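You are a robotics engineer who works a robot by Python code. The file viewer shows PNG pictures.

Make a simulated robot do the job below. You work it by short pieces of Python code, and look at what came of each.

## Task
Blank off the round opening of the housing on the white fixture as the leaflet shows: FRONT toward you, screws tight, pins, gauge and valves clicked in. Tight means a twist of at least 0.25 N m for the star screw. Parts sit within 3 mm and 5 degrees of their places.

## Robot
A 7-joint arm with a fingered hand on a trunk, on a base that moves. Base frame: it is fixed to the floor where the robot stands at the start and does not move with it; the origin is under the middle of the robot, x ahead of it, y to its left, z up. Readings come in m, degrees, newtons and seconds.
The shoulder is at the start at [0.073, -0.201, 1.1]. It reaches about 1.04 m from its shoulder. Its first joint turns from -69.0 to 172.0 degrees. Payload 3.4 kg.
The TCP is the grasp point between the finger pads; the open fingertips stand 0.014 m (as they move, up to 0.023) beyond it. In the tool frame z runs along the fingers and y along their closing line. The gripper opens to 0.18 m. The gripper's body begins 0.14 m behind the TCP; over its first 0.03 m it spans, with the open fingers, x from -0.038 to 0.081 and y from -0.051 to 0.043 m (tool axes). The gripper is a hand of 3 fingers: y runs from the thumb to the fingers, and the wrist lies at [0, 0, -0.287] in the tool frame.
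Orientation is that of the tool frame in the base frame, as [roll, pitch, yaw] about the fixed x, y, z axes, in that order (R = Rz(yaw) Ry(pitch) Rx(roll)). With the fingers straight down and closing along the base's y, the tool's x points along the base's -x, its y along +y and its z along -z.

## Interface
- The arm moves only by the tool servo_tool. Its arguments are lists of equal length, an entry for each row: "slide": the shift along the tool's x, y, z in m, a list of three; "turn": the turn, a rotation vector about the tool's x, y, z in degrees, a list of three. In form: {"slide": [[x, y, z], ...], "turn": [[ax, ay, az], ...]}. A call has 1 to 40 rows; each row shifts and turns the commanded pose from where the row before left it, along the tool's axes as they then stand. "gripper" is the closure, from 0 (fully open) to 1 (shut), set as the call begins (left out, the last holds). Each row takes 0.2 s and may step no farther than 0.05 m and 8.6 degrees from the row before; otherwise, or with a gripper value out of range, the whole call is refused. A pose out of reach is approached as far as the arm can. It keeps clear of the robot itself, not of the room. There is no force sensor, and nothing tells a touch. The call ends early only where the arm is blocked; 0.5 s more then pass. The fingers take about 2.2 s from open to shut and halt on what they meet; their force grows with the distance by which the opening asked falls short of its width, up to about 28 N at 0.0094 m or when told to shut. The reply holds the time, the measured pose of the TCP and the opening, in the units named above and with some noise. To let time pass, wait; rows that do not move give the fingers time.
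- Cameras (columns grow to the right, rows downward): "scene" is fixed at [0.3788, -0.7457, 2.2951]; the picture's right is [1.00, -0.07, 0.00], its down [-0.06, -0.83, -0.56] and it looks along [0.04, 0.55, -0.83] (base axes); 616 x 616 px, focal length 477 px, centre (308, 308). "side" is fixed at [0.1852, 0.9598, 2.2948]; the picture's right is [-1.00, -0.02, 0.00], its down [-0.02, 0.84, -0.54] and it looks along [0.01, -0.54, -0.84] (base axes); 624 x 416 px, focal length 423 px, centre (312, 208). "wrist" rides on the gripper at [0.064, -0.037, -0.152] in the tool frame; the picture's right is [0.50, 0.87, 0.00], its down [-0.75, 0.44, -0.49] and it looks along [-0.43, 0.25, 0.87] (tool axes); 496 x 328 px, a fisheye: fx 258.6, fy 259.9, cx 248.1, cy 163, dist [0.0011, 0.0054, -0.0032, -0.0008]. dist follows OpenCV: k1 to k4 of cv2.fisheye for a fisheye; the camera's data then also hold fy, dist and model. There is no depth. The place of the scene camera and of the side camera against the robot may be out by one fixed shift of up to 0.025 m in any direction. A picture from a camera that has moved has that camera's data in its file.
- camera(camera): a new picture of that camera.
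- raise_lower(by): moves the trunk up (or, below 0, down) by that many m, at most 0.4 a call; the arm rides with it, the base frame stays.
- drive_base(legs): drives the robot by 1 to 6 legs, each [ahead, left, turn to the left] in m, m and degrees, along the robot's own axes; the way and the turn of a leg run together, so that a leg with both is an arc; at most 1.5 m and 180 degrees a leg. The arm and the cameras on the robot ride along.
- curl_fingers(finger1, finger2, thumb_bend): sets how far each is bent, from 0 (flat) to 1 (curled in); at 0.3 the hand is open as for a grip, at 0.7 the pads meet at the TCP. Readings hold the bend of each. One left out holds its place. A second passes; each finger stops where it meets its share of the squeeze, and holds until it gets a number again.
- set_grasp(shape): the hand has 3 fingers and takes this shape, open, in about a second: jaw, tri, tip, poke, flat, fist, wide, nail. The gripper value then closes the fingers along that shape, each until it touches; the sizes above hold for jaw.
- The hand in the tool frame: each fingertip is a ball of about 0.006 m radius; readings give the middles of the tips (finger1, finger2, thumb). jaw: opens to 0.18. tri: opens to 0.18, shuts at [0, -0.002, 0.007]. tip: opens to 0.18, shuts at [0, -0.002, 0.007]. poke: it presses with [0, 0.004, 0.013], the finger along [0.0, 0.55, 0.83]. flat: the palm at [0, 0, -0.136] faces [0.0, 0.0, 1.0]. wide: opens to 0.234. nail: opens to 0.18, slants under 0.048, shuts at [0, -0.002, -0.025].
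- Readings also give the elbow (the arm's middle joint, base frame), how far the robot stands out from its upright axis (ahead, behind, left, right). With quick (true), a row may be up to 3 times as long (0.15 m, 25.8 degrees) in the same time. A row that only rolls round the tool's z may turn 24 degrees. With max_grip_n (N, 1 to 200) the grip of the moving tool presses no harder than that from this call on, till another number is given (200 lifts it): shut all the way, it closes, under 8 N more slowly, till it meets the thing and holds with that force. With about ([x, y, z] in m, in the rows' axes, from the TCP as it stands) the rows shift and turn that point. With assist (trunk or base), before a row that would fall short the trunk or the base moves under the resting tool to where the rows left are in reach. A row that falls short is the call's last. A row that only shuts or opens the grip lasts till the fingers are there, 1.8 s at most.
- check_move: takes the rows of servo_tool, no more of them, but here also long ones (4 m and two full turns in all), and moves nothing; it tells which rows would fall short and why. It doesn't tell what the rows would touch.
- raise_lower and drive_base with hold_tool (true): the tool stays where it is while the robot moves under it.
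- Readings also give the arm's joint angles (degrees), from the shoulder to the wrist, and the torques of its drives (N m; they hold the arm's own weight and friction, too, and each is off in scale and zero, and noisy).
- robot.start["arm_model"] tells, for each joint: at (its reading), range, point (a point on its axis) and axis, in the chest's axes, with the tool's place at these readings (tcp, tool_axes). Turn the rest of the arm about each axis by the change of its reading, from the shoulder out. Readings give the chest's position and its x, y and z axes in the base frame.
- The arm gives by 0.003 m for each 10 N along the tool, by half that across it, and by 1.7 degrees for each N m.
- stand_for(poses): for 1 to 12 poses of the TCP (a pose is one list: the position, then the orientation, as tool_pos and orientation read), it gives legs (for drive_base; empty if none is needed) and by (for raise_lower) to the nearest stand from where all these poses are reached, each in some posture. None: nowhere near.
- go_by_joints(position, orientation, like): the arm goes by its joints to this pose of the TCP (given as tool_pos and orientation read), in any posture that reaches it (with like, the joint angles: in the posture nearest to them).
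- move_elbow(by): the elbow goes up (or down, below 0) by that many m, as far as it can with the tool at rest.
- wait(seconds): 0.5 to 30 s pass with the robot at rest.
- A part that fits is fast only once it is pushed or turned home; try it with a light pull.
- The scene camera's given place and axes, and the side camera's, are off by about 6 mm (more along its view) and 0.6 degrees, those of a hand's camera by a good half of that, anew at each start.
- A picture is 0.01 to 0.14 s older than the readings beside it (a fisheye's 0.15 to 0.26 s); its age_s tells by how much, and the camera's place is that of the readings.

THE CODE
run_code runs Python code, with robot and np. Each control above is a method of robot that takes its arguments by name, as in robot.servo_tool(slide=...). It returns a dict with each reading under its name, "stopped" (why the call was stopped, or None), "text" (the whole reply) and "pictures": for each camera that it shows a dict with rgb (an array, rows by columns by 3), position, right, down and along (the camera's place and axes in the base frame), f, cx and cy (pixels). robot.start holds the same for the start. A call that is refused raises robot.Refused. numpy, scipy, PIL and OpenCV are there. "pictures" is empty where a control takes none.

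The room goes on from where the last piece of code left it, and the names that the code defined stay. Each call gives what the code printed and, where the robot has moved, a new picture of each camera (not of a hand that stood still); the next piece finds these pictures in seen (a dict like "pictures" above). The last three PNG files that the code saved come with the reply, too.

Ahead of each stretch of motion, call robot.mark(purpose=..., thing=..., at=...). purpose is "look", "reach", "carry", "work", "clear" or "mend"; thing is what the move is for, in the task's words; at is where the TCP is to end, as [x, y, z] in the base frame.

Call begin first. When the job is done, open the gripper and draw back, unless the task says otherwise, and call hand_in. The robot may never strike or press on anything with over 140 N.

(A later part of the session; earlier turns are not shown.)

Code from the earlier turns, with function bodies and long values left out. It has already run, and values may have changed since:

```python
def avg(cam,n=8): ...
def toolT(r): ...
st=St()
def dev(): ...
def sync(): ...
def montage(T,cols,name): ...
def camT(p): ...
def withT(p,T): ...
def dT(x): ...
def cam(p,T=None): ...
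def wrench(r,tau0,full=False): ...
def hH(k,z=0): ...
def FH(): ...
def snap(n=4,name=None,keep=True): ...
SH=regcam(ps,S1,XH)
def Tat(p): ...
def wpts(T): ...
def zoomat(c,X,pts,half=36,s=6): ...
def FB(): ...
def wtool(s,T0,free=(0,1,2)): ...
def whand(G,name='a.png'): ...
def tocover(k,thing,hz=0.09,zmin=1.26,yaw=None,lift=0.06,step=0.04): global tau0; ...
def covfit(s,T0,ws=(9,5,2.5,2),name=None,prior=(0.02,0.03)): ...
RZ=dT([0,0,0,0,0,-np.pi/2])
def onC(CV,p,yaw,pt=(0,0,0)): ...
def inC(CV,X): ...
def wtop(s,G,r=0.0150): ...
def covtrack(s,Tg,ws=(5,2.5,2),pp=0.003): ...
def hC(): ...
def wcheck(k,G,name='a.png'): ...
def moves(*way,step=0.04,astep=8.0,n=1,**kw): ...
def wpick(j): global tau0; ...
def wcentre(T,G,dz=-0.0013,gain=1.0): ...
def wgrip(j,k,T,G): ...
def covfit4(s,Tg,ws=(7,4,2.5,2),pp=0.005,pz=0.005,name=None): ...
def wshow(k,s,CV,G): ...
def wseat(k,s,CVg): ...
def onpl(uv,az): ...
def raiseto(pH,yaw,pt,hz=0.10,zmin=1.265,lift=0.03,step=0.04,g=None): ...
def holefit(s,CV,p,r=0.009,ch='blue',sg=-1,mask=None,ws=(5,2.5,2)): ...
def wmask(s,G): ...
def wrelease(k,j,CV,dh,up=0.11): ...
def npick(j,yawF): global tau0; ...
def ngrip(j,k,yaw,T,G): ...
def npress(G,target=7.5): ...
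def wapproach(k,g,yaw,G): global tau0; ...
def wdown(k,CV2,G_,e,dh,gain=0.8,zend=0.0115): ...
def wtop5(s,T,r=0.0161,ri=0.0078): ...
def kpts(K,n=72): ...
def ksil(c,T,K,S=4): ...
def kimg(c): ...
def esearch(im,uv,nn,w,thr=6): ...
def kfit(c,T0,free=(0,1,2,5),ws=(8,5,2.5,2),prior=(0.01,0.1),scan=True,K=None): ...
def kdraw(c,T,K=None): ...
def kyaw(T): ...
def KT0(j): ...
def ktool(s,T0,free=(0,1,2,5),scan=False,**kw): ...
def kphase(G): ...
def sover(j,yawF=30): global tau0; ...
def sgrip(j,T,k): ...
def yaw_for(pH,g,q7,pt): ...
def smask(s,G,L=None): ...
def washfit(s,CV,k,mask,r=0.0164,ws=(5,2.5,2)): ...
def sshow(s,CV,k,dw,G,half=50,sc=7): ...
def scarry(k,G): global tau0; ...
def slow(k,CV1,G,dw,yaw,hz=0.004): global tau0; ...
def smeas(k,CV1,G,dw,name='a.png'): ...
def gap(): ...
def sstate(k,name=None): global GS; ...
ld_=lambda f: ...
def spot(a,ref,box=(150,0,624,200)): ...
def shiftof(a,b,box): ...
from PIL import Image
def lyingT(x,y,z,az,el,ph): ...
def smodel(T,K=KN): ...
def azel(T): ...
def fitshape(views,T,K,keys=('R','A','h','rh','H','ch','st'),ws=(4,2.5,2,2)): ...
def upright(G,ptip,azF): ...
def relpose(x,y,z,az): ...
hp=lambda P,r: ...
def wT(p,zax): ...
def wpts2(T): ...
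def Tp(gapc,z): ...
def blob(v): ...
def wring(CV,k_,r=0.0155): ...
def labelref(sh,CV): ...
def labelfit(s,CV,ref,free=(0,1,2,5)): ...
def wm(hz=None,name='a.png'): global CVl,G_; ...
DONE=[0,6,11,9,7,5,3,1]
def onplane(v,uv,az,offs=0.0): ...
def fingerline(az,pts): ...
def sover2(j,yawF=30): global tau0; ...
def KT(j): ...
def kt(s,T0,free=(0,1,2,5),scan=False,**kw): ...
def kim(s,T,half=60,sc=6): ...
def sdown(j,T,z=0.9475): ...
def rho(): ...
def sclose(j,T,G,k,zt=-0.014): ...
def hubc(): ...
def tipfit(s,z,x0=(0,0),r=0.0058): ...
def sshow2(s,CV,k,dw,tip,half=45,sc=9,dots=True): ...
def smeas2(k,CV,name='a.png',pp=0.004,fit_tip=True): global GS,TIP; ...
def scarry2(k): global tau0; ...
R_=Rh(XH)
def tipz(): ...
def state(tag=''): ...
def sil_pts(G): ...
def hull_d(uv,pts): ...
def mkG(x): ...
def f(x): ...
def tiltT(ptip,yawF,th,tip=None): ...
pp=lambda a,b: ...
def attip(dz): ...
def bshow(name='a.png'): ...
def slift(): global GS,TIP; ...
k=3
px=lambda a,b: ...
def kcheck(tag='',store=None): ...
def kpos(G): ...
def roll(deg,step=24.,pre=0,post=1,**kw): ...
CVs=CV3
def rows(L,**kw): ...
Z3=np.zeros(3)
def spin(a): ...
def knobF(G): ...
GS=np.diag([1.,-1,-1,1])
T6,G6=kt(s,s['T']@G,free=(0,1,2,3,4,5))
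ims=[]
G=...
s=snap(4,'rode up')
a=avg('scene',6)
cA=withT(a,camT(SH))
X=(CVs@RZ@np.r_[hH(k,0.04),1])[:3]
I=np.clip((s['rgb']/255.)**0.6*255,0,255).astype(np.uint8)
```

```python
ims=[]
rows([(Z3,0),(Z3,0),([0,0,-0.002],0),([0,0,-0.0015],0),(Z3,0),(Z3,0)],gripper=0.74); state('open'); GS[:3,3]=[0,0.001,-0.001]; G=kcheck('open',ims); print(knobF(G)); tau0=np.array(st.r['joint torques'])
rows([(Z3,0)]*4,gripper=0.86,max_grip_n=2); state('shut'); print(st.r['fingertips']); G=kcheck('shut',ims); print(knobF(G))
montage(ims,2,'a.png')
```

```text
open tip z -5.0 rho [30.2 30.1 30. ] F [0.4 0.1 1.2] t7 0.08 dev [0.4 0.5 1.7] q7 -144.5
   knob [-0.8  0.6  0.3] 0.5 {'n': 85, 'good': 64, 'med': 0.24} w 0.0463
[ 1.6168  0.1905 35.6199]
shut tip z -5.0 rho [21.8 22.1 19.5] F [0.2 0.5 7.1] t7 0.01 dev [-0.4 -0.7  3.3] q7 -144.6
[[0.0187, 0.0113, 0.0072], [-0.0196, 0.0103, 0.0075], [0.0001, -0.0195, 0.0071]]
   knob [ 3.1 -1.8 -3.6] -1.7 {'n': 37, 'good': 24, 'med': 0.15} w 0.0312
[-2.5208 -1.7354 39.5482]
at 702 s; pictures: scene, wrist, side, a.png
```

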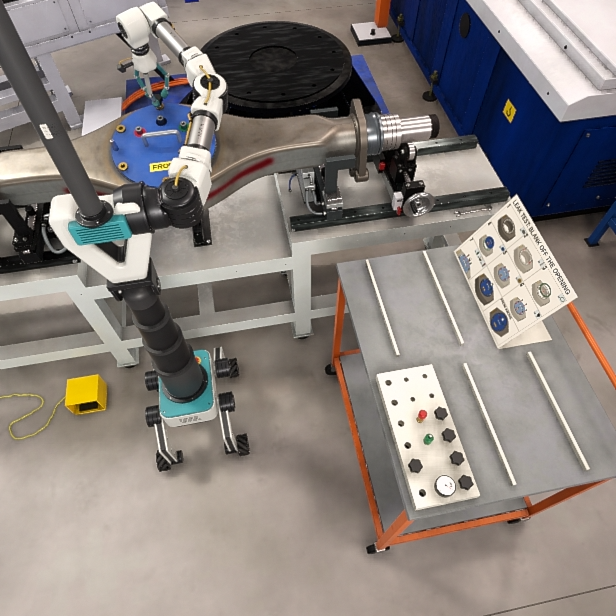

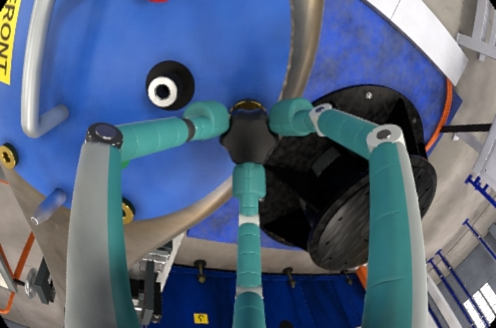

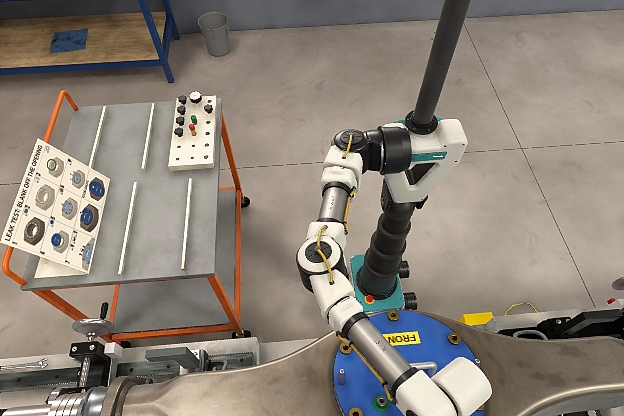

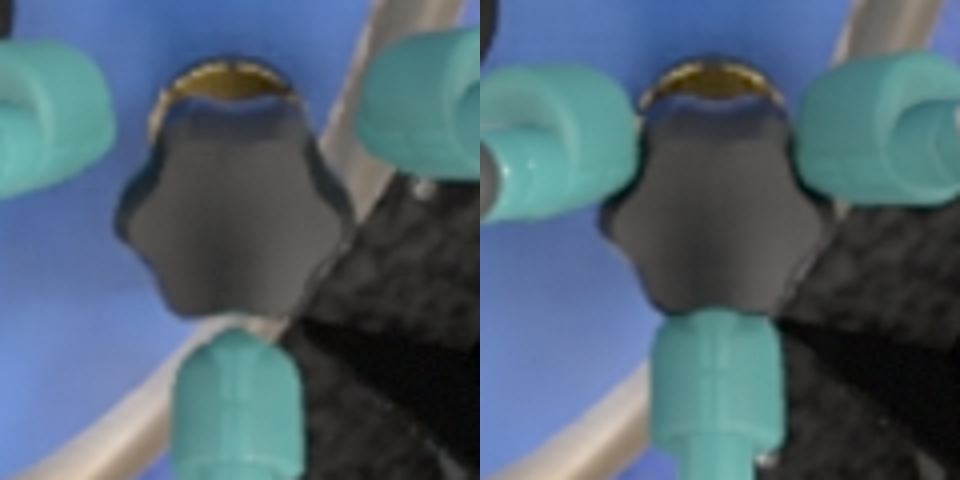

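```python
v0=[v for v in st.views if v['name']=='over s1'][0]; t0=v0['rd']['time_s']; t1=[v for v in st.views if v['name']=='s state'][-1]['rd']['time_s']
prev=None
for L_ in st.log:
    if t0-0.1<=L_['time_s']<=t1+4:
        tp=np.array(L_['fingertips']); F_=wrench(L_,prev['joint torques'])[0].round(1) if prev else None
        print(L_['time_s'],L_['grip_width'],np.round(np.hypot(tp[:,0],tp[:,1])*1000,1),np.round(tp[:,2]*1000,1),L_['tool_pos'],'dF',F_); prev=L_
print()
for L_ in st.log[-16:]:
    tp=np.array(L_['fingertips']); print(L_['time_s'],L_['grip_width'],L_['bend'],np.round(np.hypot(tp[:,0],tp[:,1])*1000,1),np.round(tp[:,2]*1000,1),L_['tool_pos'],L_['joint torques'])
g_=lambda v:np.array(Image.fromarray(np.clip((v['rgb'][75:195,190:310]/255.)**0.6*255,0,255).astype(np.uint8)).resize((600,600),Image.BICUBIC))
montage([g_([v for v in st.views if v['name']==n][0]) for n in ('at s1','grip s1')]+[g_(st.views[-2]),g_(st.views[-1])],2,'a.png')
```

```text
463.9 0.056 [34.9 33.6 34. ] [6.7 7.  7. ] [0.7662, -0.1545, 0.9847] dF None
465.0 0.056 [34.9 33.6 34. ] [6.7 7.  7. ] [0.7682, -0.1556, 0.964] dF [-0.4 -0.2  0.9]
465.6 0.056 [34.9 33.6 34. ] [6.7 7.  7. ] [0.7688, -0.1537, 0.9631] dF [ 0.3  0.2 -0.5]
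467.3 0.0323 [21.9 22.2 20. ] [7.2 6.3 5.9] [0.7688, -0.1537, 0.9627] dF [-0.1  0.3 -2. ]
469.3 0.0326 [20.6 21.5 20. ] [5.3 6.9 5.9] [0.7657, -0.1547, 1.0472] dF [ 0.4 -0.1 -0.2]
472.5 0.0314 [20.4 21.9 20.9] [6.1 7.4 7.2] [0.7814, -0.0825, 1.3201] dF [-1.7 -1.2  1.9]
478.8 0.0318 [20.7 21.9 19.9] [6.8 7.4 6.2] [-0.0341, 0.533, 1.2439] dF [ 0.3  0.2 -0.4]
480.2 0.0318 [20.7 21.9 19.9] [6.8 7.4 6.2] [-0.043, 0.5409, 1.2055] dF [-0.8  0.4 -1.6]
481.5 0.0321 [21.9 20.5 19.9] [6.2 7.  6.2] [-0.0394, 0.5395, 1.2018] dF [ 0.1  0.1 -0. ]
482.4 0.0317 [19.6 17.2 19.4] [6.6 5.3 6. ] [-0.0399, 0.5411, 1.1966] dF [0.7 0.3 0.9]
483.4 0.0035 [9.1 6.8 7.9] [7.3 7.6 6.3] [-0.0403, 0.5415, 1.1934] dF [-0.9 -0.3  1.8]
484.3 0.0 [6.3 7.2 1.2] [3.8 7.4 4.5] [-0.0398, 0.5423, 1.1949] dF [0.4 0.9 9.2]

678.0 0.0274 [0.66, 0.67, 0.65] [14.8 15.2 14. ] [5.6 4.8 5.2] [-0.0775, 0.8599, 1.293] [31.41, -1.6, 9.23, -0.13, 0.55, -0.25, 0.01]
680.7 0.0249 [0.65, 0.65, 0.65] [17.  18.7 18. ] [6.9 7.1 7.7] [-0.0773, 0.8685, 1.2606] [31.97, -2.02, 8.85, -0.29, 0.49, -0.37, -0.02]
681.6 0.0249 [0.65, 0.65, 0.65] [17.  18.7 18. ] [6.9 7.1 7.7] [-0.0787, 0.8645, 1.2577] [31.47, -2.31, 9.28, -0.68, 0.55, -0.34, 0.04]
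682.6 0.0249 [0.65, 0.65, 0.65] [17.  18.7 18. ] [6.9 7.1 7.7] [-0.0774, 0.8666, 1.2541] [31.64, -2.1, 8.91, -0.08, 0.47, -0.38, 0.0]
683.9 0.0224 [0.65, 0.65, 0.65] [17.  17.3 17. ] [6.9 7.4 7. ] [-0.0778, 0.868, 1.2496] [32.0, -1.46, 9.27, 0.02, 0.69, -0.25, 0.08]
685.5 0.0225 [0.66, 0.65, 0.65] [16.6 16.4 17. ] [7.5 6.9 7. ] [-0.0806, 0.8731, 1.2455] [32.8, -2.08, 9.49, 0.17, 0.72, -0.34, 0.04]
687.6 0.0202 [0.66, 0.65, 0.66] [17.4 16.4 15.9] [7.9 6.9 7.4] [-0.0788, 0.8716, 1.2429] [32.32, -1.67, 9.41, 1.1, 0.72, -0.34, 0.09]
688.9 0.0197 [0.66, 0.66, 0.66] [16.1 16.1 15.5] [7.4 7.6 6.7] [-0.0794, 0.8733, 1.237] [32.21, -1.13, 9.41, 0.48, 0.73, -0.21, 0.07]
690.1 0.0199 [0.66, 0.65, 0.66] [16.1 16.8 16.4] [7.4 6.6 7.1] [-0.08, 0.8733, 1.236] [32.08, -2.12, 9.19, 0.23, 0.68, -0.2, 0.03]
690.9 0.0199 [0.66, 0.65, 0.66] [16.1 18.1 15.8] [7.4 6.8 6.6] [-0.0795, 0.8744, 1.2363] [30.75, -3.26, 8.73, 0.36, 0.59, -0.29, 0.05]
691.9 0.02 [0.65, 0.65, 0.66] [16.9 18.4 16.7] [6.8 7.9 8.2] [-0.0816, 0.875, 1.2328] [31.49, -1.99, 9.28, 0.49, 0.71, -0.09, 0.1]
693.6 0.022 [0.64, 0.65, 0.65] [18.6 18.3 16.9] [7.3 7.6 8.5] [-0.0799, 0.8751, 1.2336] [31.51, -3.0, 8.89, 0.94, 0.76, -0.07, 0.04]
696.7 0.048 [0.59, 0.59, 0.59] [30.4 31.8 31.4] [7.7 8.2 7.2] [-0.0783, 0.872, 1.2553] [32.17, -1.89, 8.84, -0.43, 0.54, -0.22, 0.0]
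698.1 0.0289 [0.65, 0.65, 0.64] [17.7 18.  14.7] [4.8 5.9 4.6] [-0.078, 0.87, 1.2654] [19.61, -5.05, 3.93, 0.15, 0.46, 0.0, 0.0]
700.2 0.0463 [0.6, 0.6, 0.6] [30.2 30.1 30. ] [7.4 7.2 6. ] [-0.0781, 0.8731, 1.2544] [30.93, -1.6, 9.17, 1.09, 0.53, -0.25, 0.08]
702.0 0.0312 [0.64, 0.63, 0.63] [21.8 22.1 19.5] [7.2 7.5 7.1] [-0.0787, 0.8715, 1.2557] [26.26, -1.69, 6.39, -0.19, 0.26, -0.18, 0.01]
at 702 s; pictures: a.png
```

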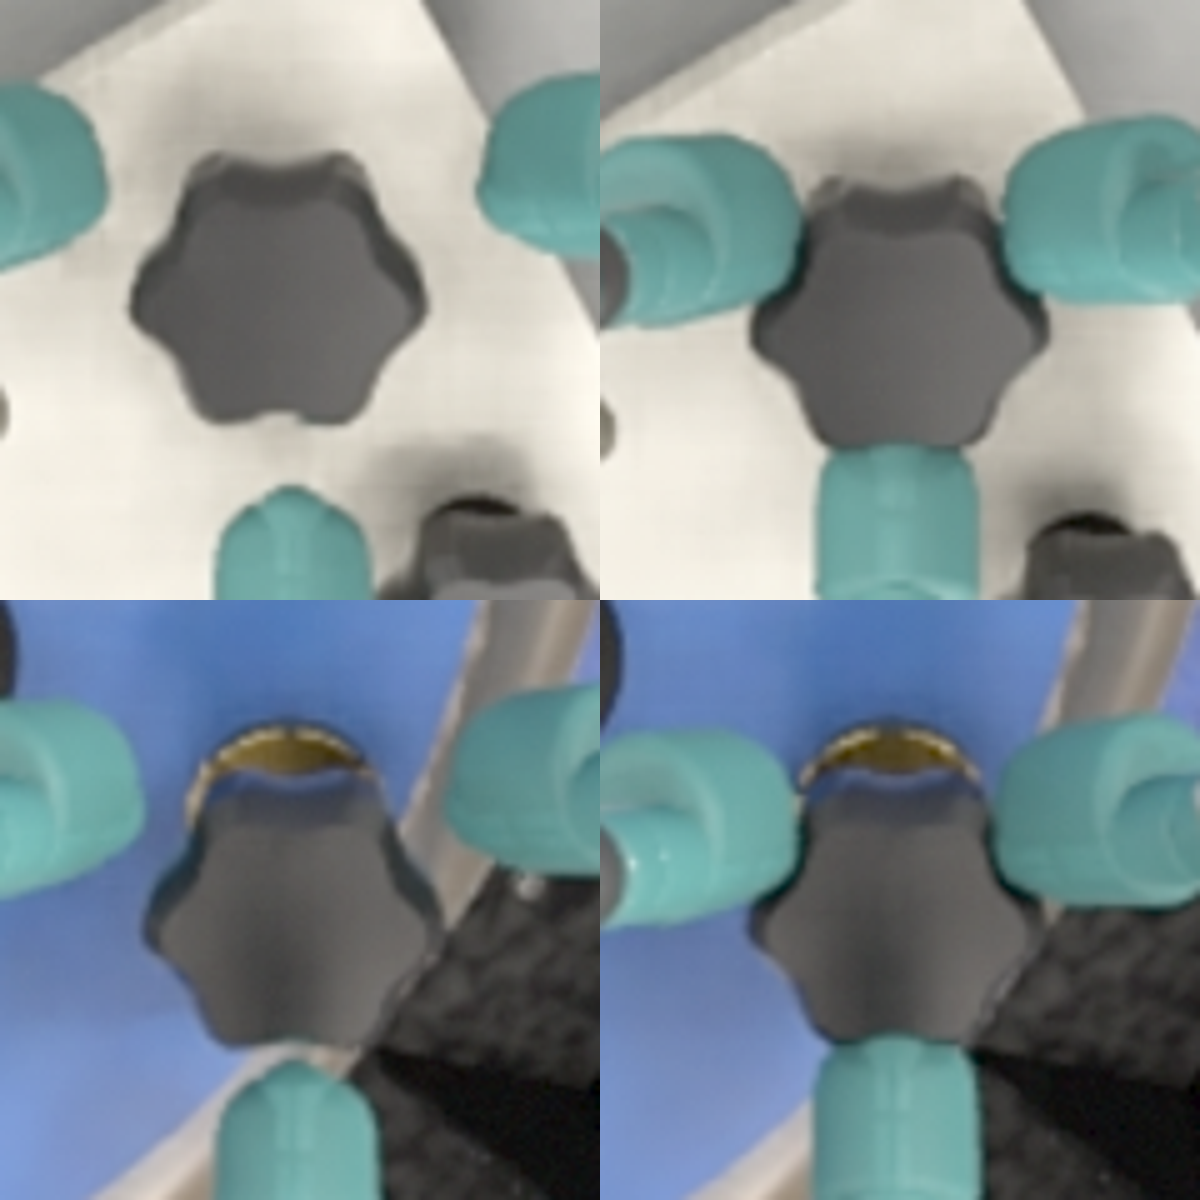

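```python
ims=[]; GS[:3,3]=[0,0.001,0.001]
rows(spin(30)+[(Z3,0)]*2); state('30'); G=kcheck('30',ims)
if abs(kphase(G))<15 and rho().min()>17.5:
    rows(spin(90)+[(Z3,0)]*2); state('120'); G=kcheck('120',ims); print(knobF(G))
montage(ims,2,'a.png')
```

```text
30 tip z -5.0 rho [21.  21.6 19.5] F [0.2 0.7 3.2] t7 0.15 dev [0.1 0.9 1.4] q7 -114.6
   knob [ 5.6 -1.8 -9.5] -12.5 {'n': 57, 'good': 36, 'med': 0.33} w 0.0303
120 tip z -5.0 rho [21.  20.3 19.5] F [-0.5  0.5  3.9] t7 0.08 dev [-0.1  1.4  1.2] q7 -24.3
   knob [ 1.4 -0.3 -1. ] -12.0 {'n': 55, 'good': 49, 'med': 0.11} w 0.0307
[ 1.381   1.0098 36.9965]
at 705 s; pictures: scene, wrist, side, a.png
```

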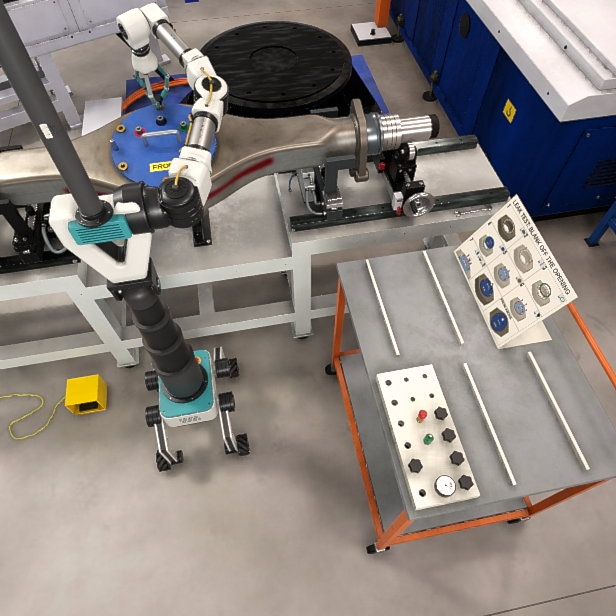

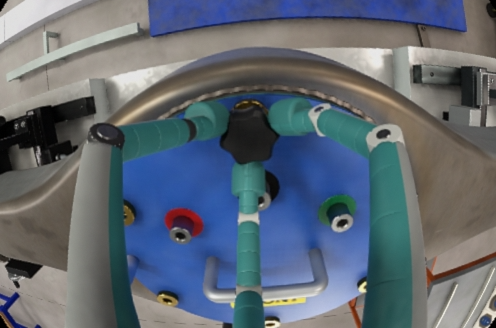

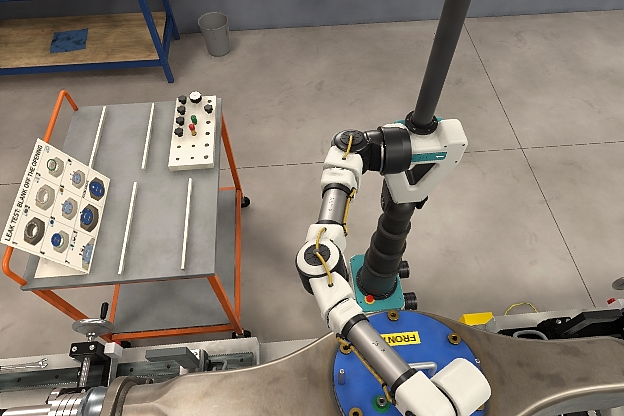

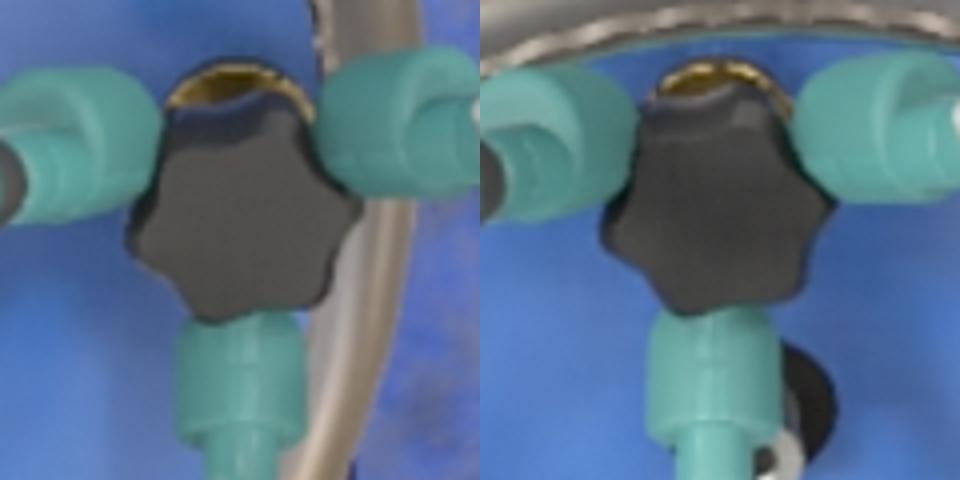

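```python
ims=[]
rows(spin(180)+[(Z3,0)]); state('300'); print(st.r['fingertips']); G=kcheck('300',ims); ph=kphase(G); TURN=12+300+ph
back=-300+ph
rows([(Z3,0)]+spin(back)+[(Z3,0)]*2,gripper=0.72); state('back'); G=kcheck('back',ims); print(knobF(G))
s=snap(4,'after stroke'); CV3=covfit4(s,CVs,pp=0.003,pz=0.0003); T,G=kt(s,s['T']@G); print((inC(CV3,T[:3,3])-hH(k,0.008))*1000)
a=avg('scene',6); ims.append(zoomat(withT(a,camT(SH)),X,None,20,12)); montage(ims,3,'a.png')
```

```text
300 tip z -5.0 rho [19.4 21.  19.5] F [0.2 1.  2.7] t7 0.07 dev [-0.2 -1.1  1.8] q7 155.1
[[0.0173, 0.0088, 0.0068], [-0.0179, 0.011, 0.0067], [0.0001, -0.0195, 0.0071]]
   knob [-2.2  1.5  4.8] -10.6 {'n': 49, 'good': 37, 'med': 0.2} w 0.0306
back tip z -5.0 rho [31.5 32.  32.2] F [-0.5  0.3 -1.7] t7 -0.01 dev [ 0.2  0.9 -0.7] q7 -155.0
   knob [-0.6  1.1 -0.4] 0.2 {'n': 93, 'good': 73, 'med': 0.19} w 0.0506
[ 1.2308  0.8147 36.3641]
  cover [-0.7  0.8  2.3] turn 0.1 n [64] med 0.04
[ 0.1037  1.1561 33.742 ]
at 711 s; pictures: scene, wrist, side, a.png
```

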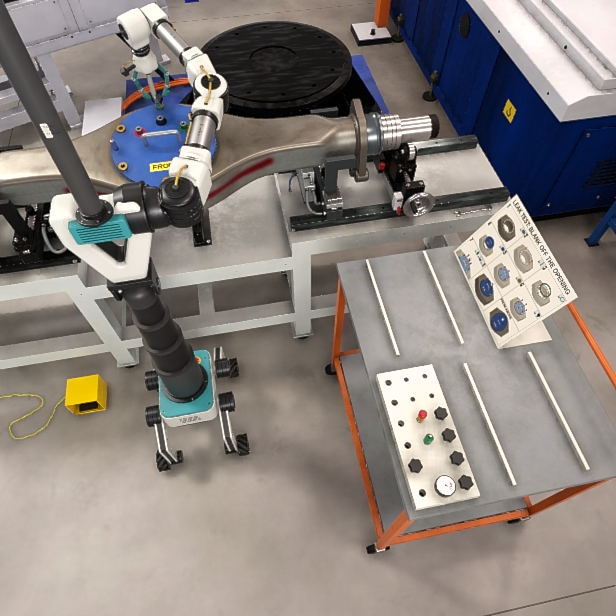

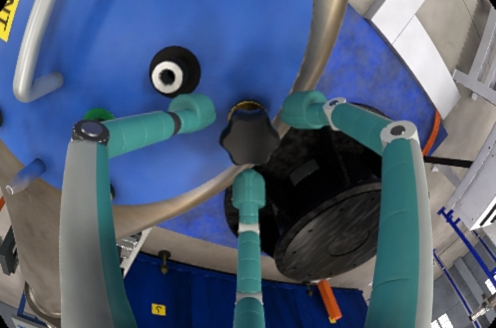

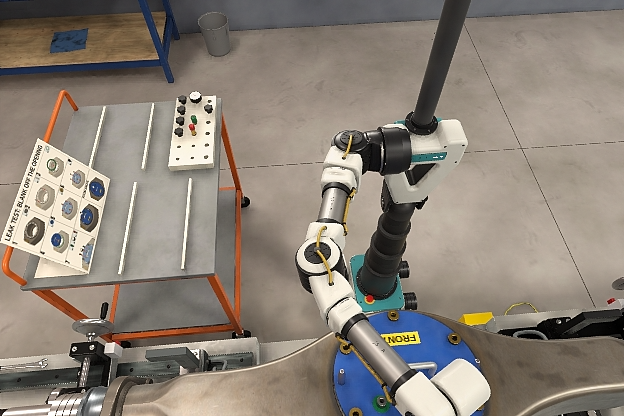

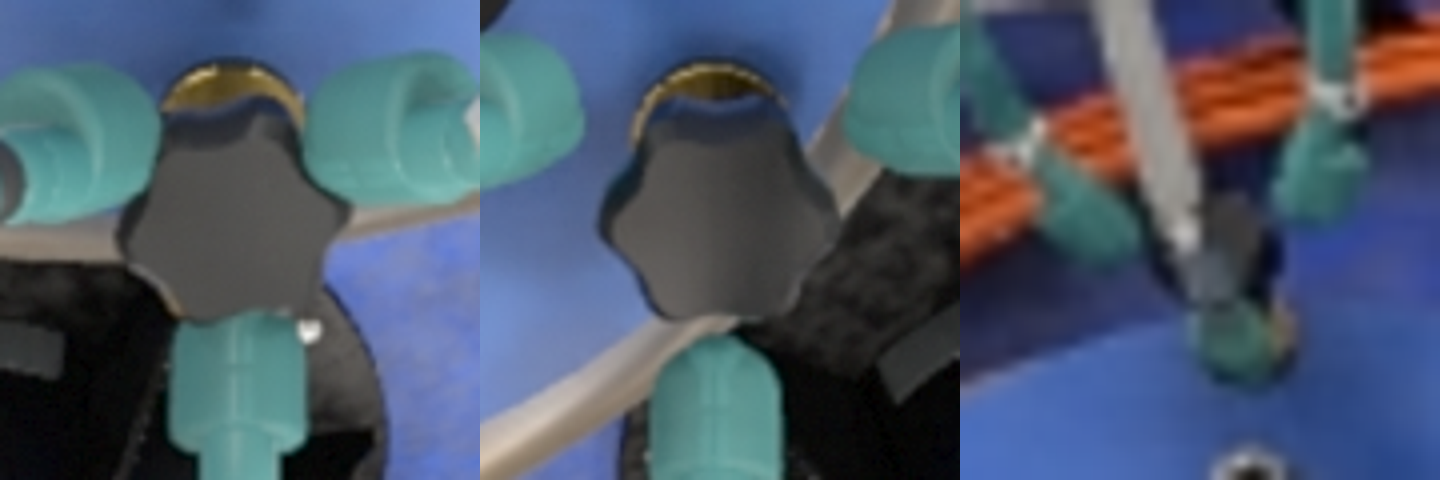

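```python
def kheight(s,G):
    "knob's height over the washer's top, from the parallax between the two"
    covfit4.skip=DONE; import io,contextlib
    with contextlib.redirect_stdout(io.StringIO()): CV=covfit4(s,CVs,pp=0.003,pz=0.0003)
    d2=washfit(s,CV,k,smask(s,G,0.03))
    if d2 is None: return None,CV
    M=np.linalg.inv(CV@RZ); o=(M@np.r_[cam(s)['position'],1])[:3]; p=(M@(s['T']@G)[:,3])[:3]; a=hH(k,0.008)+d2; d=p-o
    t=(a[:2]-o[:2])@d[:2]/(d[:2]@d[:2]); return round(float((o[2]+t*d[2]-0.008)*1000),1),CV
for v in st.views[-1:]+[x for x in st.views if x['name']=='k open'][-2:]:
    T,G=kt(v,v['T']@GS); print(v['name'],kheight(v,G)[0],washfit.info)
def stroke(feed=0.00145,deg=310,gn=2,ims=None):
    global GS
    rows([(Z3,0)]*2,gripper=0.86,max_grip_n=gn); r0=rho(); F0=FH()[2]
    if r0.min()<17: print('fingers went in',r0,F0); return False
    rows(spin(deg)+[(Z3,0)]); G=kcheck('end',ims); ph=kphase(G); print('  stroke: rho',r0,'->',rho(),'Fz',round(F0,1),round(FH()[2],1),'t7',st.r['joint torques'][6],'q7',st.r['joint angles'][6])
    if not(-20<ph<0) or rho().min()<17: print('changed'); return False
    q7=st.r['joint angles'][6]; back=ph+60*np.round((-156-q7-ph)/60)
    rows([(Z3,0),([0,0,-feed],-8)]+spin(back+8)+[(Z3,0)]*1,gripper=0.74); s=snap(2,'back'); T,G=kt(s,s['T']@GS); h,CV=kheight(s,G)
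    print('  back: phase',round(kphase(G),1),'knob',np.round(G[:3,3]*1000,1),'height',h,'q7',st.r['joint angles'][6],'t',st.r['time_s']); return abs(kphase(G))<8
rows([([0,0,-0.002],0)],gripper=0.74); tau0=np.array(st.r['joint torques']); ims=[]; GS[:3,3]=[0,0.001,-0.001]
for i in range(3):
    if not stroke(ims=ims): break
montage(ims,3,'a.png')
```

```text
after stroke 39.9 {'n': 27, 'r': 15.72, 'med': 0.04}
k open 39.0 {'n': 23, 'r': 16.34, 'med': 0.14}
k open 38.7 {'n': 22, 'r': 16.31, 'med': 0.14}
   knob [-0.4  0.2 -0.2] -10.6 {'n': 51, 'good': 37, 'med': 0.23} w 0.0328
  stroke: rho [23.2 23.2 22.1] -> [20.3 21.1 21. ] Fz 0.0 3.0 t7 0.04 q7 154.7
  back: phase 0.8 knob [-1.9  1.6 -1.5] height 37.3 q7 -155.6 t 721.8
   knob [-0.7  0.1  2. ] -4.6 {'n': 40, 'good': 30, 'med': 0.13} w 0.033
  stroke: rho [22.1 23.1 21.4] -> [21.7 22.7 21.4] Fz -0.5 6.3 t7 0.04 q7 153.6
  back: phase 1.7 knob [-0.9  1.5 -2.3] height 34.3 q7 -150.2 t 730.7
   knob [ 2.3 -1.9 -5.4] -2.6 {'n': 40, 'good': 23, 'med': 0.33} w 0.0309
  stroke: rho [21.9 21.6 19.6] -> [20.6 21.6 19.6] Fz 6.4 3.4 t7 0.11 q7 159.3
  back: phase -2.3 knob [-1.3  0.7 -0.2] height 31.5 q7 -142.8 t 740.3
at 740 s; pictures: scene, wrist, side, a.png
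```

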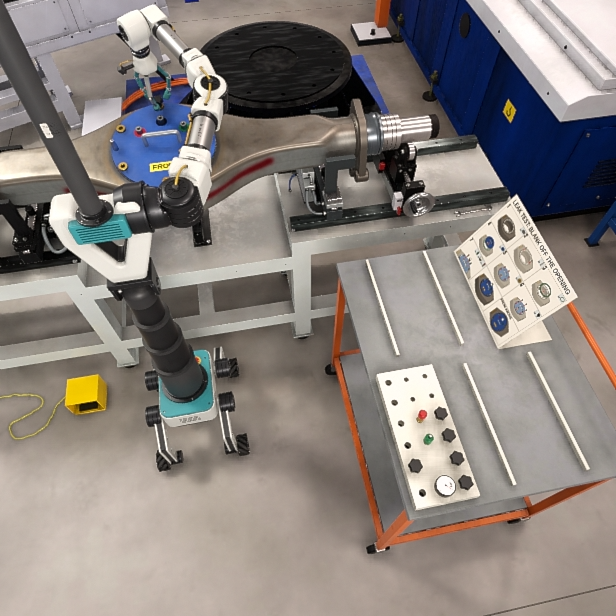

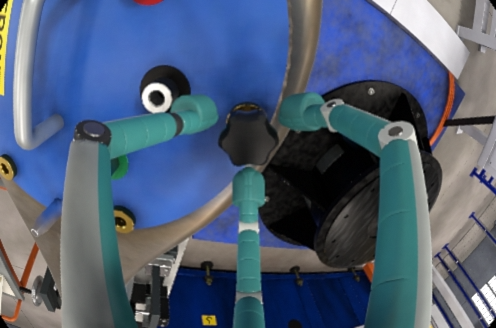

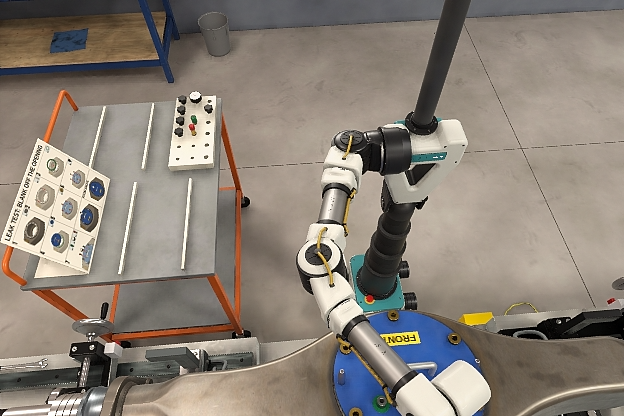

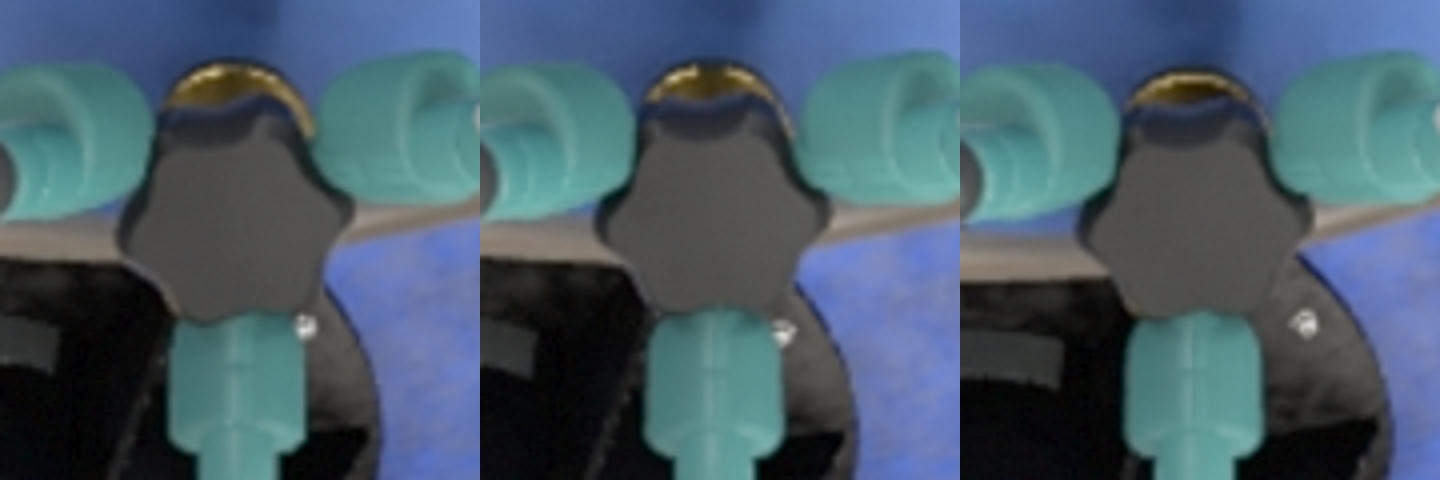

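```python
TURN=12+290+300+305+307
ims=[]
rows([([0,0,-0.0015],-3),(Z3,0)],gripper=0.74); tau0=np.array(st.r['joint torques'])
rows([(Z3,0)]*2,gripper=0.86,max_grip_n=3); state('shut')
for i in range(3):
    rows(spin(102)+[(Z3,0)]); state('piece'); G=kcheck('p',ims)
    if not(-16<kphase(G)<3) or st.r['joint torques'][6]>0.2 or rho().min()<17: break
montage(ims,3,'a.png')
```

```text
shut tip z -12.9 rho [22.  22.5 21.9] F [ 0.4  0.7 -0.4] t7 0.0 dev [ 0.1  0.  -0.6] q7 -145.5
piece tip z -12.9 rho [20.4 19.2 19.4] F [0.9 0.5 4.4] t7 -0.03 dev [-0.7 -0.2  1.5] q7 -43.4
   knob [ 3.  -0.6 -4. ] -9.3 {'n': 62, 'good': 47, 'med': 0.19} w 0.0321
piece tip z -12.9 rho [20.6 19.2 21.7] F [0.2 1.1 8.8] t7 0.05 dev [-1.2  1.   3.7] q7 58.3
   knob [ 0.1 -1.2  1.9] -4.4 {'n': 58, 'good': 51, 'med': 0.16} w 0.0335
piece tip z -12.9 rho [18.1 24.2 21.7] F [-3.5  0.1  6.4] t7 -0.04 dev [-4.  -1.3  2.6] q7 160.0
   knob [-2.3 -3.8  2.5] 10.9 {'n': 36, 'good': 25, 'med': 0.25} w 0.0335
at 748 s; pictures: scene, wrist, side, a.png
```

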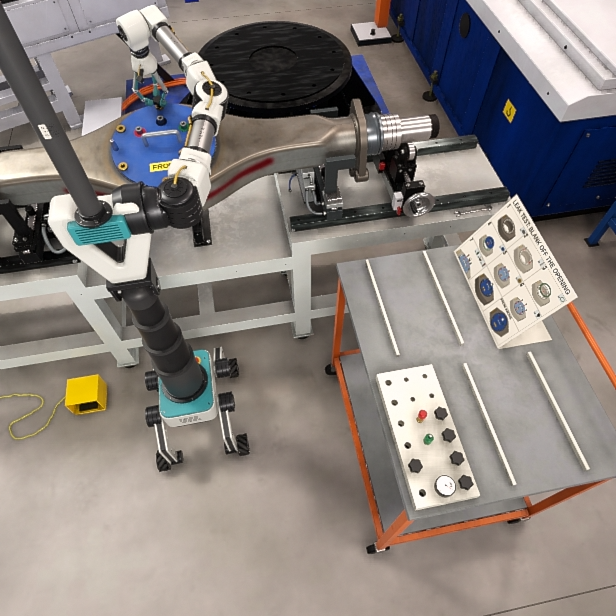

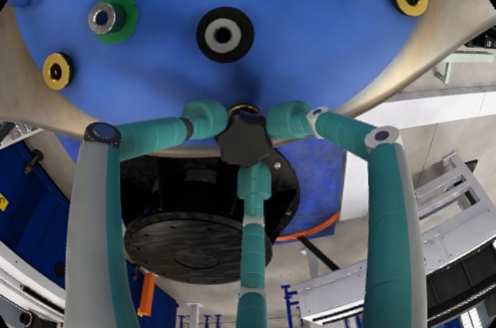

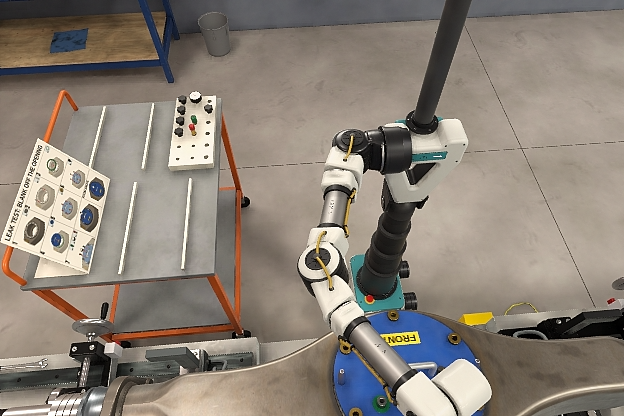

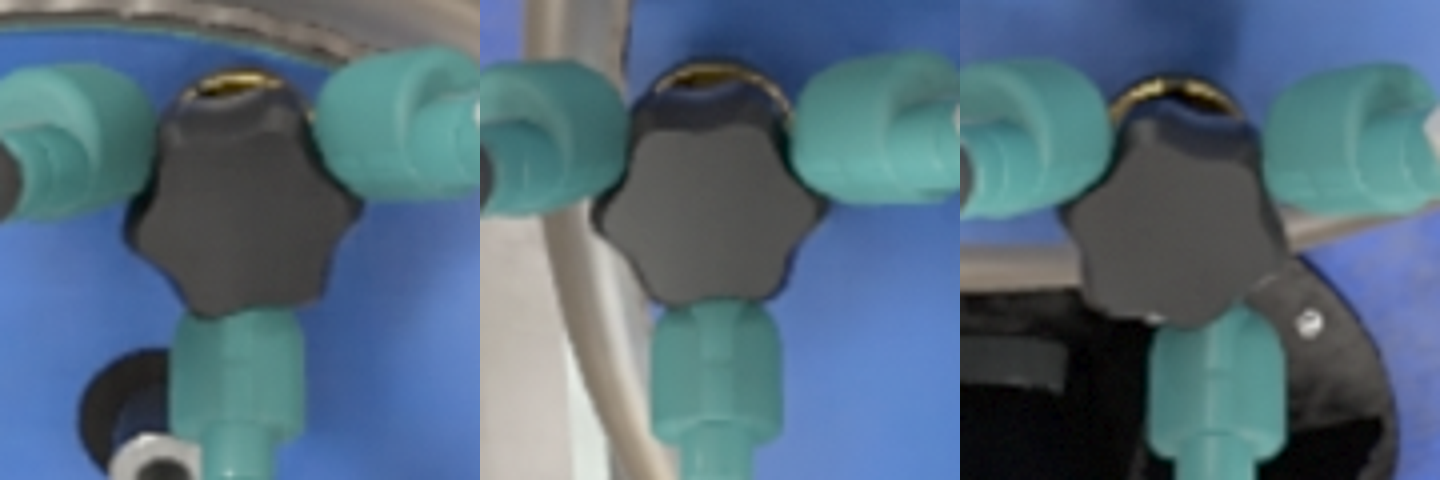

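```python
ph=kphase(G); ims=[]
rows([(Z3,0),(Z3,0)]+spin(-120+ph)+[(Z3,0)]*2,gripper=0.74); state('back'); G=kcheck('back',ims); s=st.p; print(knobF(G),kheight(s,G)[0],washfit.info)
a=avg('scene',8); X=(CVs@RZ@np.r_[hH(k,0.025),1])[:3]; ims.append(zoomat(withT(a,camT(SH)),X,None,20,12)); montage(ims,2,'a.png')
```

```text
back tip z -12.9 rho [28.8 29.  29.6] F [-0.   0.1 -0.2] t7 0.05 dev [-0.7  0.4  1.5] q7 51.5
   knob [-0.1 -0.9 -0.7] 4.2 {'n': 121, 'good': 96, 'med': 0.16} w 0.0441
[ 1.0144  0.582  28.8517] None few
at 754 s; pictures: scene, wrist, side, a.png
```

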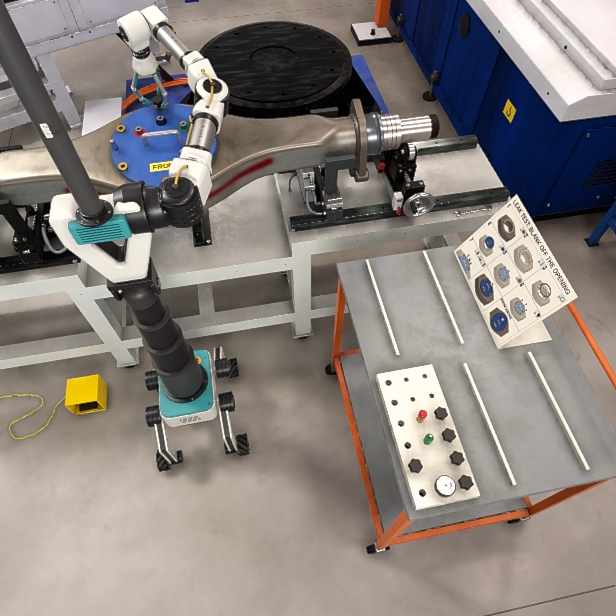

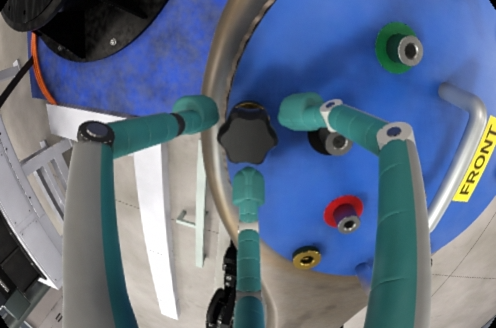

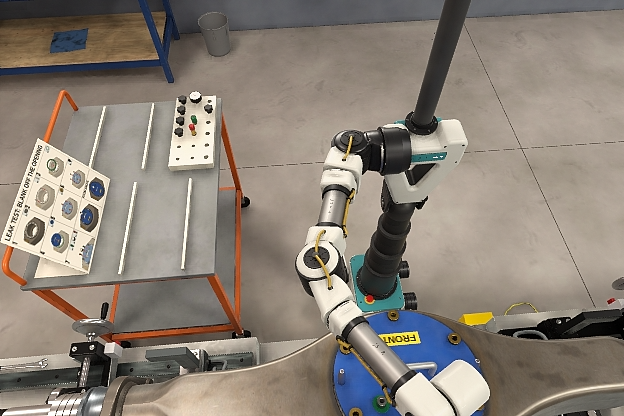

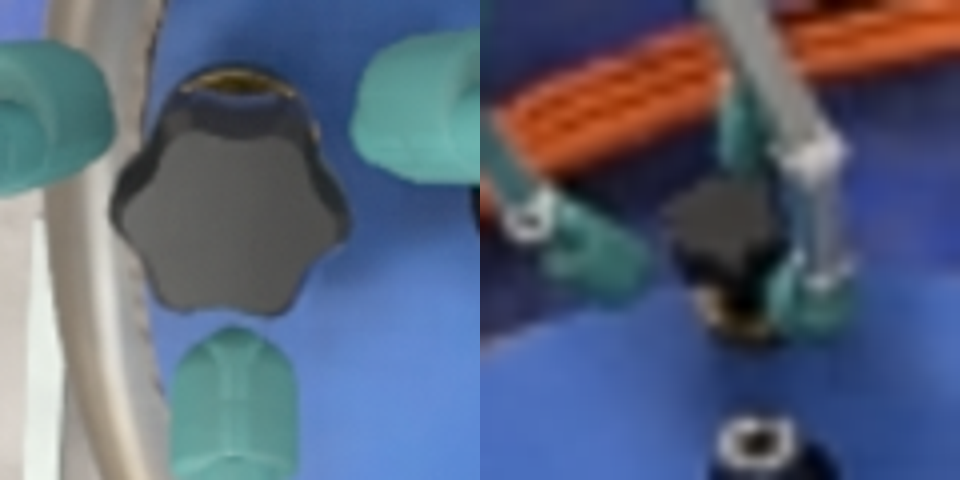

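```python
ims=[]; GS[:3,3]=[0,0.0005,-0.004]
rows([([0,0,-0.002],2),([0,0,-0.002],2),(Z3,0)],gripper=0.74); tau0=np.array(st.r['joint torques']); state('low'); G=kcheck('low',ims)
rows([(Z3,0)]*3,gripper=0.86,max_grip_n=8); state('shut'); print(st.r['fingertips']); G=kcheck('shut',ims)
for i in range(4):
    if rho().min()<16 or abs(FH()[2])>14: break
    rows([(Z3,6),(Z3,0)]); state('turn'); G=kcheck('t',ims)
    if st.r['joint torques'][6]>0.45 or kphase(G)<-19: break
montage(ims,3,'a.png')
```

```text
low tip z -16.9 rho [28.8 29.  29.6] F [0. 0. 0.] t7 0.02 dev [0.2 0.1 0.7] q7 55.0
   knob [-0.2 -0.5 -5. ] 1.3 {'n': 104, 'good': 71, 'med': 0.17} w 0.0441
shut tip z -16.9 rho [18.8 19.5 19. ] F [ 3.5  1.9 20.1] t7 0.02 dev [ 0.4  0.4 10.4] q7 54.9
[[0.0164, 0.0091, 0.0066], [-0.0172, 0.0091, 0.0069], [0.0002, -0.019, 0.0066]]
   knob [-0.8 -0.5  5.2] 0.6 {'n': 53, 'good': 47, 'med': 0.14} w 0.0285
at 757 s; pictures: scene, wrist, side, a.png
```

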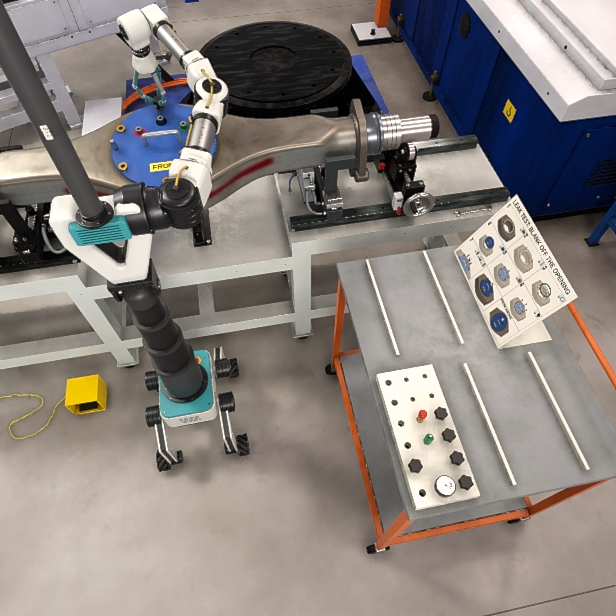

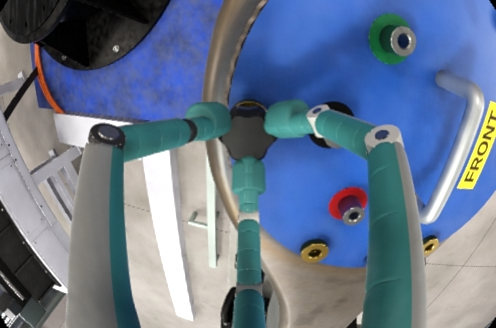

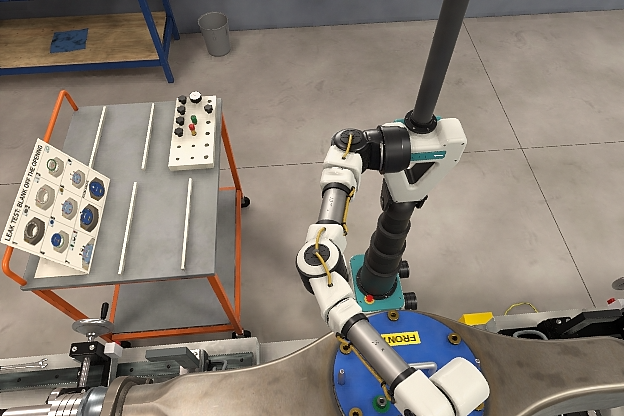

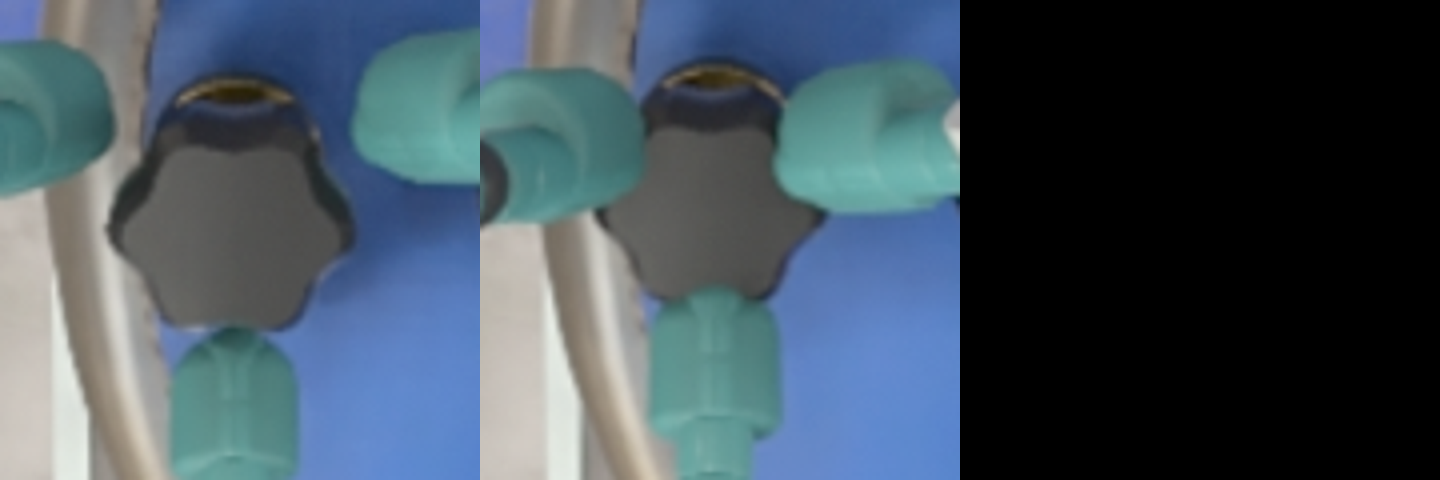

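```python
ims=[]; GS[:3,3]=[-0.0005,0,0.005]
def t7(n=6): return round(float(np.mean([robot.camera(camera='wrist')['joint torques'][6] for i in range(n)])),3)
print('t7',t7())
for i in range(5):
    rows([(Z3,5),(Z3,0)]); state('turn'); G=kcheck('t',ims); tq=t7(); print('   t7',tq,'roll lag',dev()[3:])
    if tq>0.45 or kphase(G)<-19 or rho().min()<15: break
montage(ims,3,'a.png')
```

```text
Traceback (most recent call last):
  File "code323", line 4, in <module>
    print('t7',t7())
               ~~^^
  File "code323", line 3, in t7
    def t7(n=6): return round(float(np.mean([robot.camera(camera='wrist')['joint torques'][6] for i in range(n)])),3)
                                             ~~~~~~~~~~~~~~~~~~~~~~~~~~~~^^^^^^^^^^^^^^^^^
KeyError: 'joint torques'
at 760 s; pictures: none, as the robot has not moved
```

```python
for i in range(5):
    rows([(Z3,5),(Z3,0)]); state('turn'); G=kcheck('t',ims); tq=st.r['joint torques'][6]; print('   roll lag',dev()[3:],st.r['time_s'])
    if tq>0.45 or kphase(G)<-19 or rho().min()<15: break
montage(ims,3,'a.png')
```

```text
turn tip z -16.9 rho [15.3 15.3 16.9] F [ 1.5  3.2 24.4] t7 0.13 dev [-1.5 -0.4 13.5] q7 59.3
   knob [ 0.6 -2.9  9.6] -4.7 {'n': 40, 'good': 33, 'med': 0.18} w 0.0286
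   roll lag [0.66 0.17 0.08] 763.7
turn tip z -16.9 rho [15.3 15.3 17.8] F [ 1.7  3.9 23.9] t7 0.11 dev [-1.3 -0.7 13.2] q7 64.4
   knob [ 0.1 -3.1  9.9] -3.9 {'n': 41, 'good': 33, 'med': 0.1} w 0.0286
   roll lag [0.75 0.29 0.12] 765.4
turn tip z -16.9 rho [ 9.7 10.6 13.1] F [ 3.5  1.8 24.2] t7 0.09 dev [ 1.2 -0.3 13.5] q7 69.2
   knob [ 2.2 -3.4  6.4] 6.8 {'n': 22, 'good': 13, 'med': 0.32} w 0.0226
   roll lag [0.26 0.24 0.05] 767.3
at 768 s; pictures: scene, wrist, side, a.png
```

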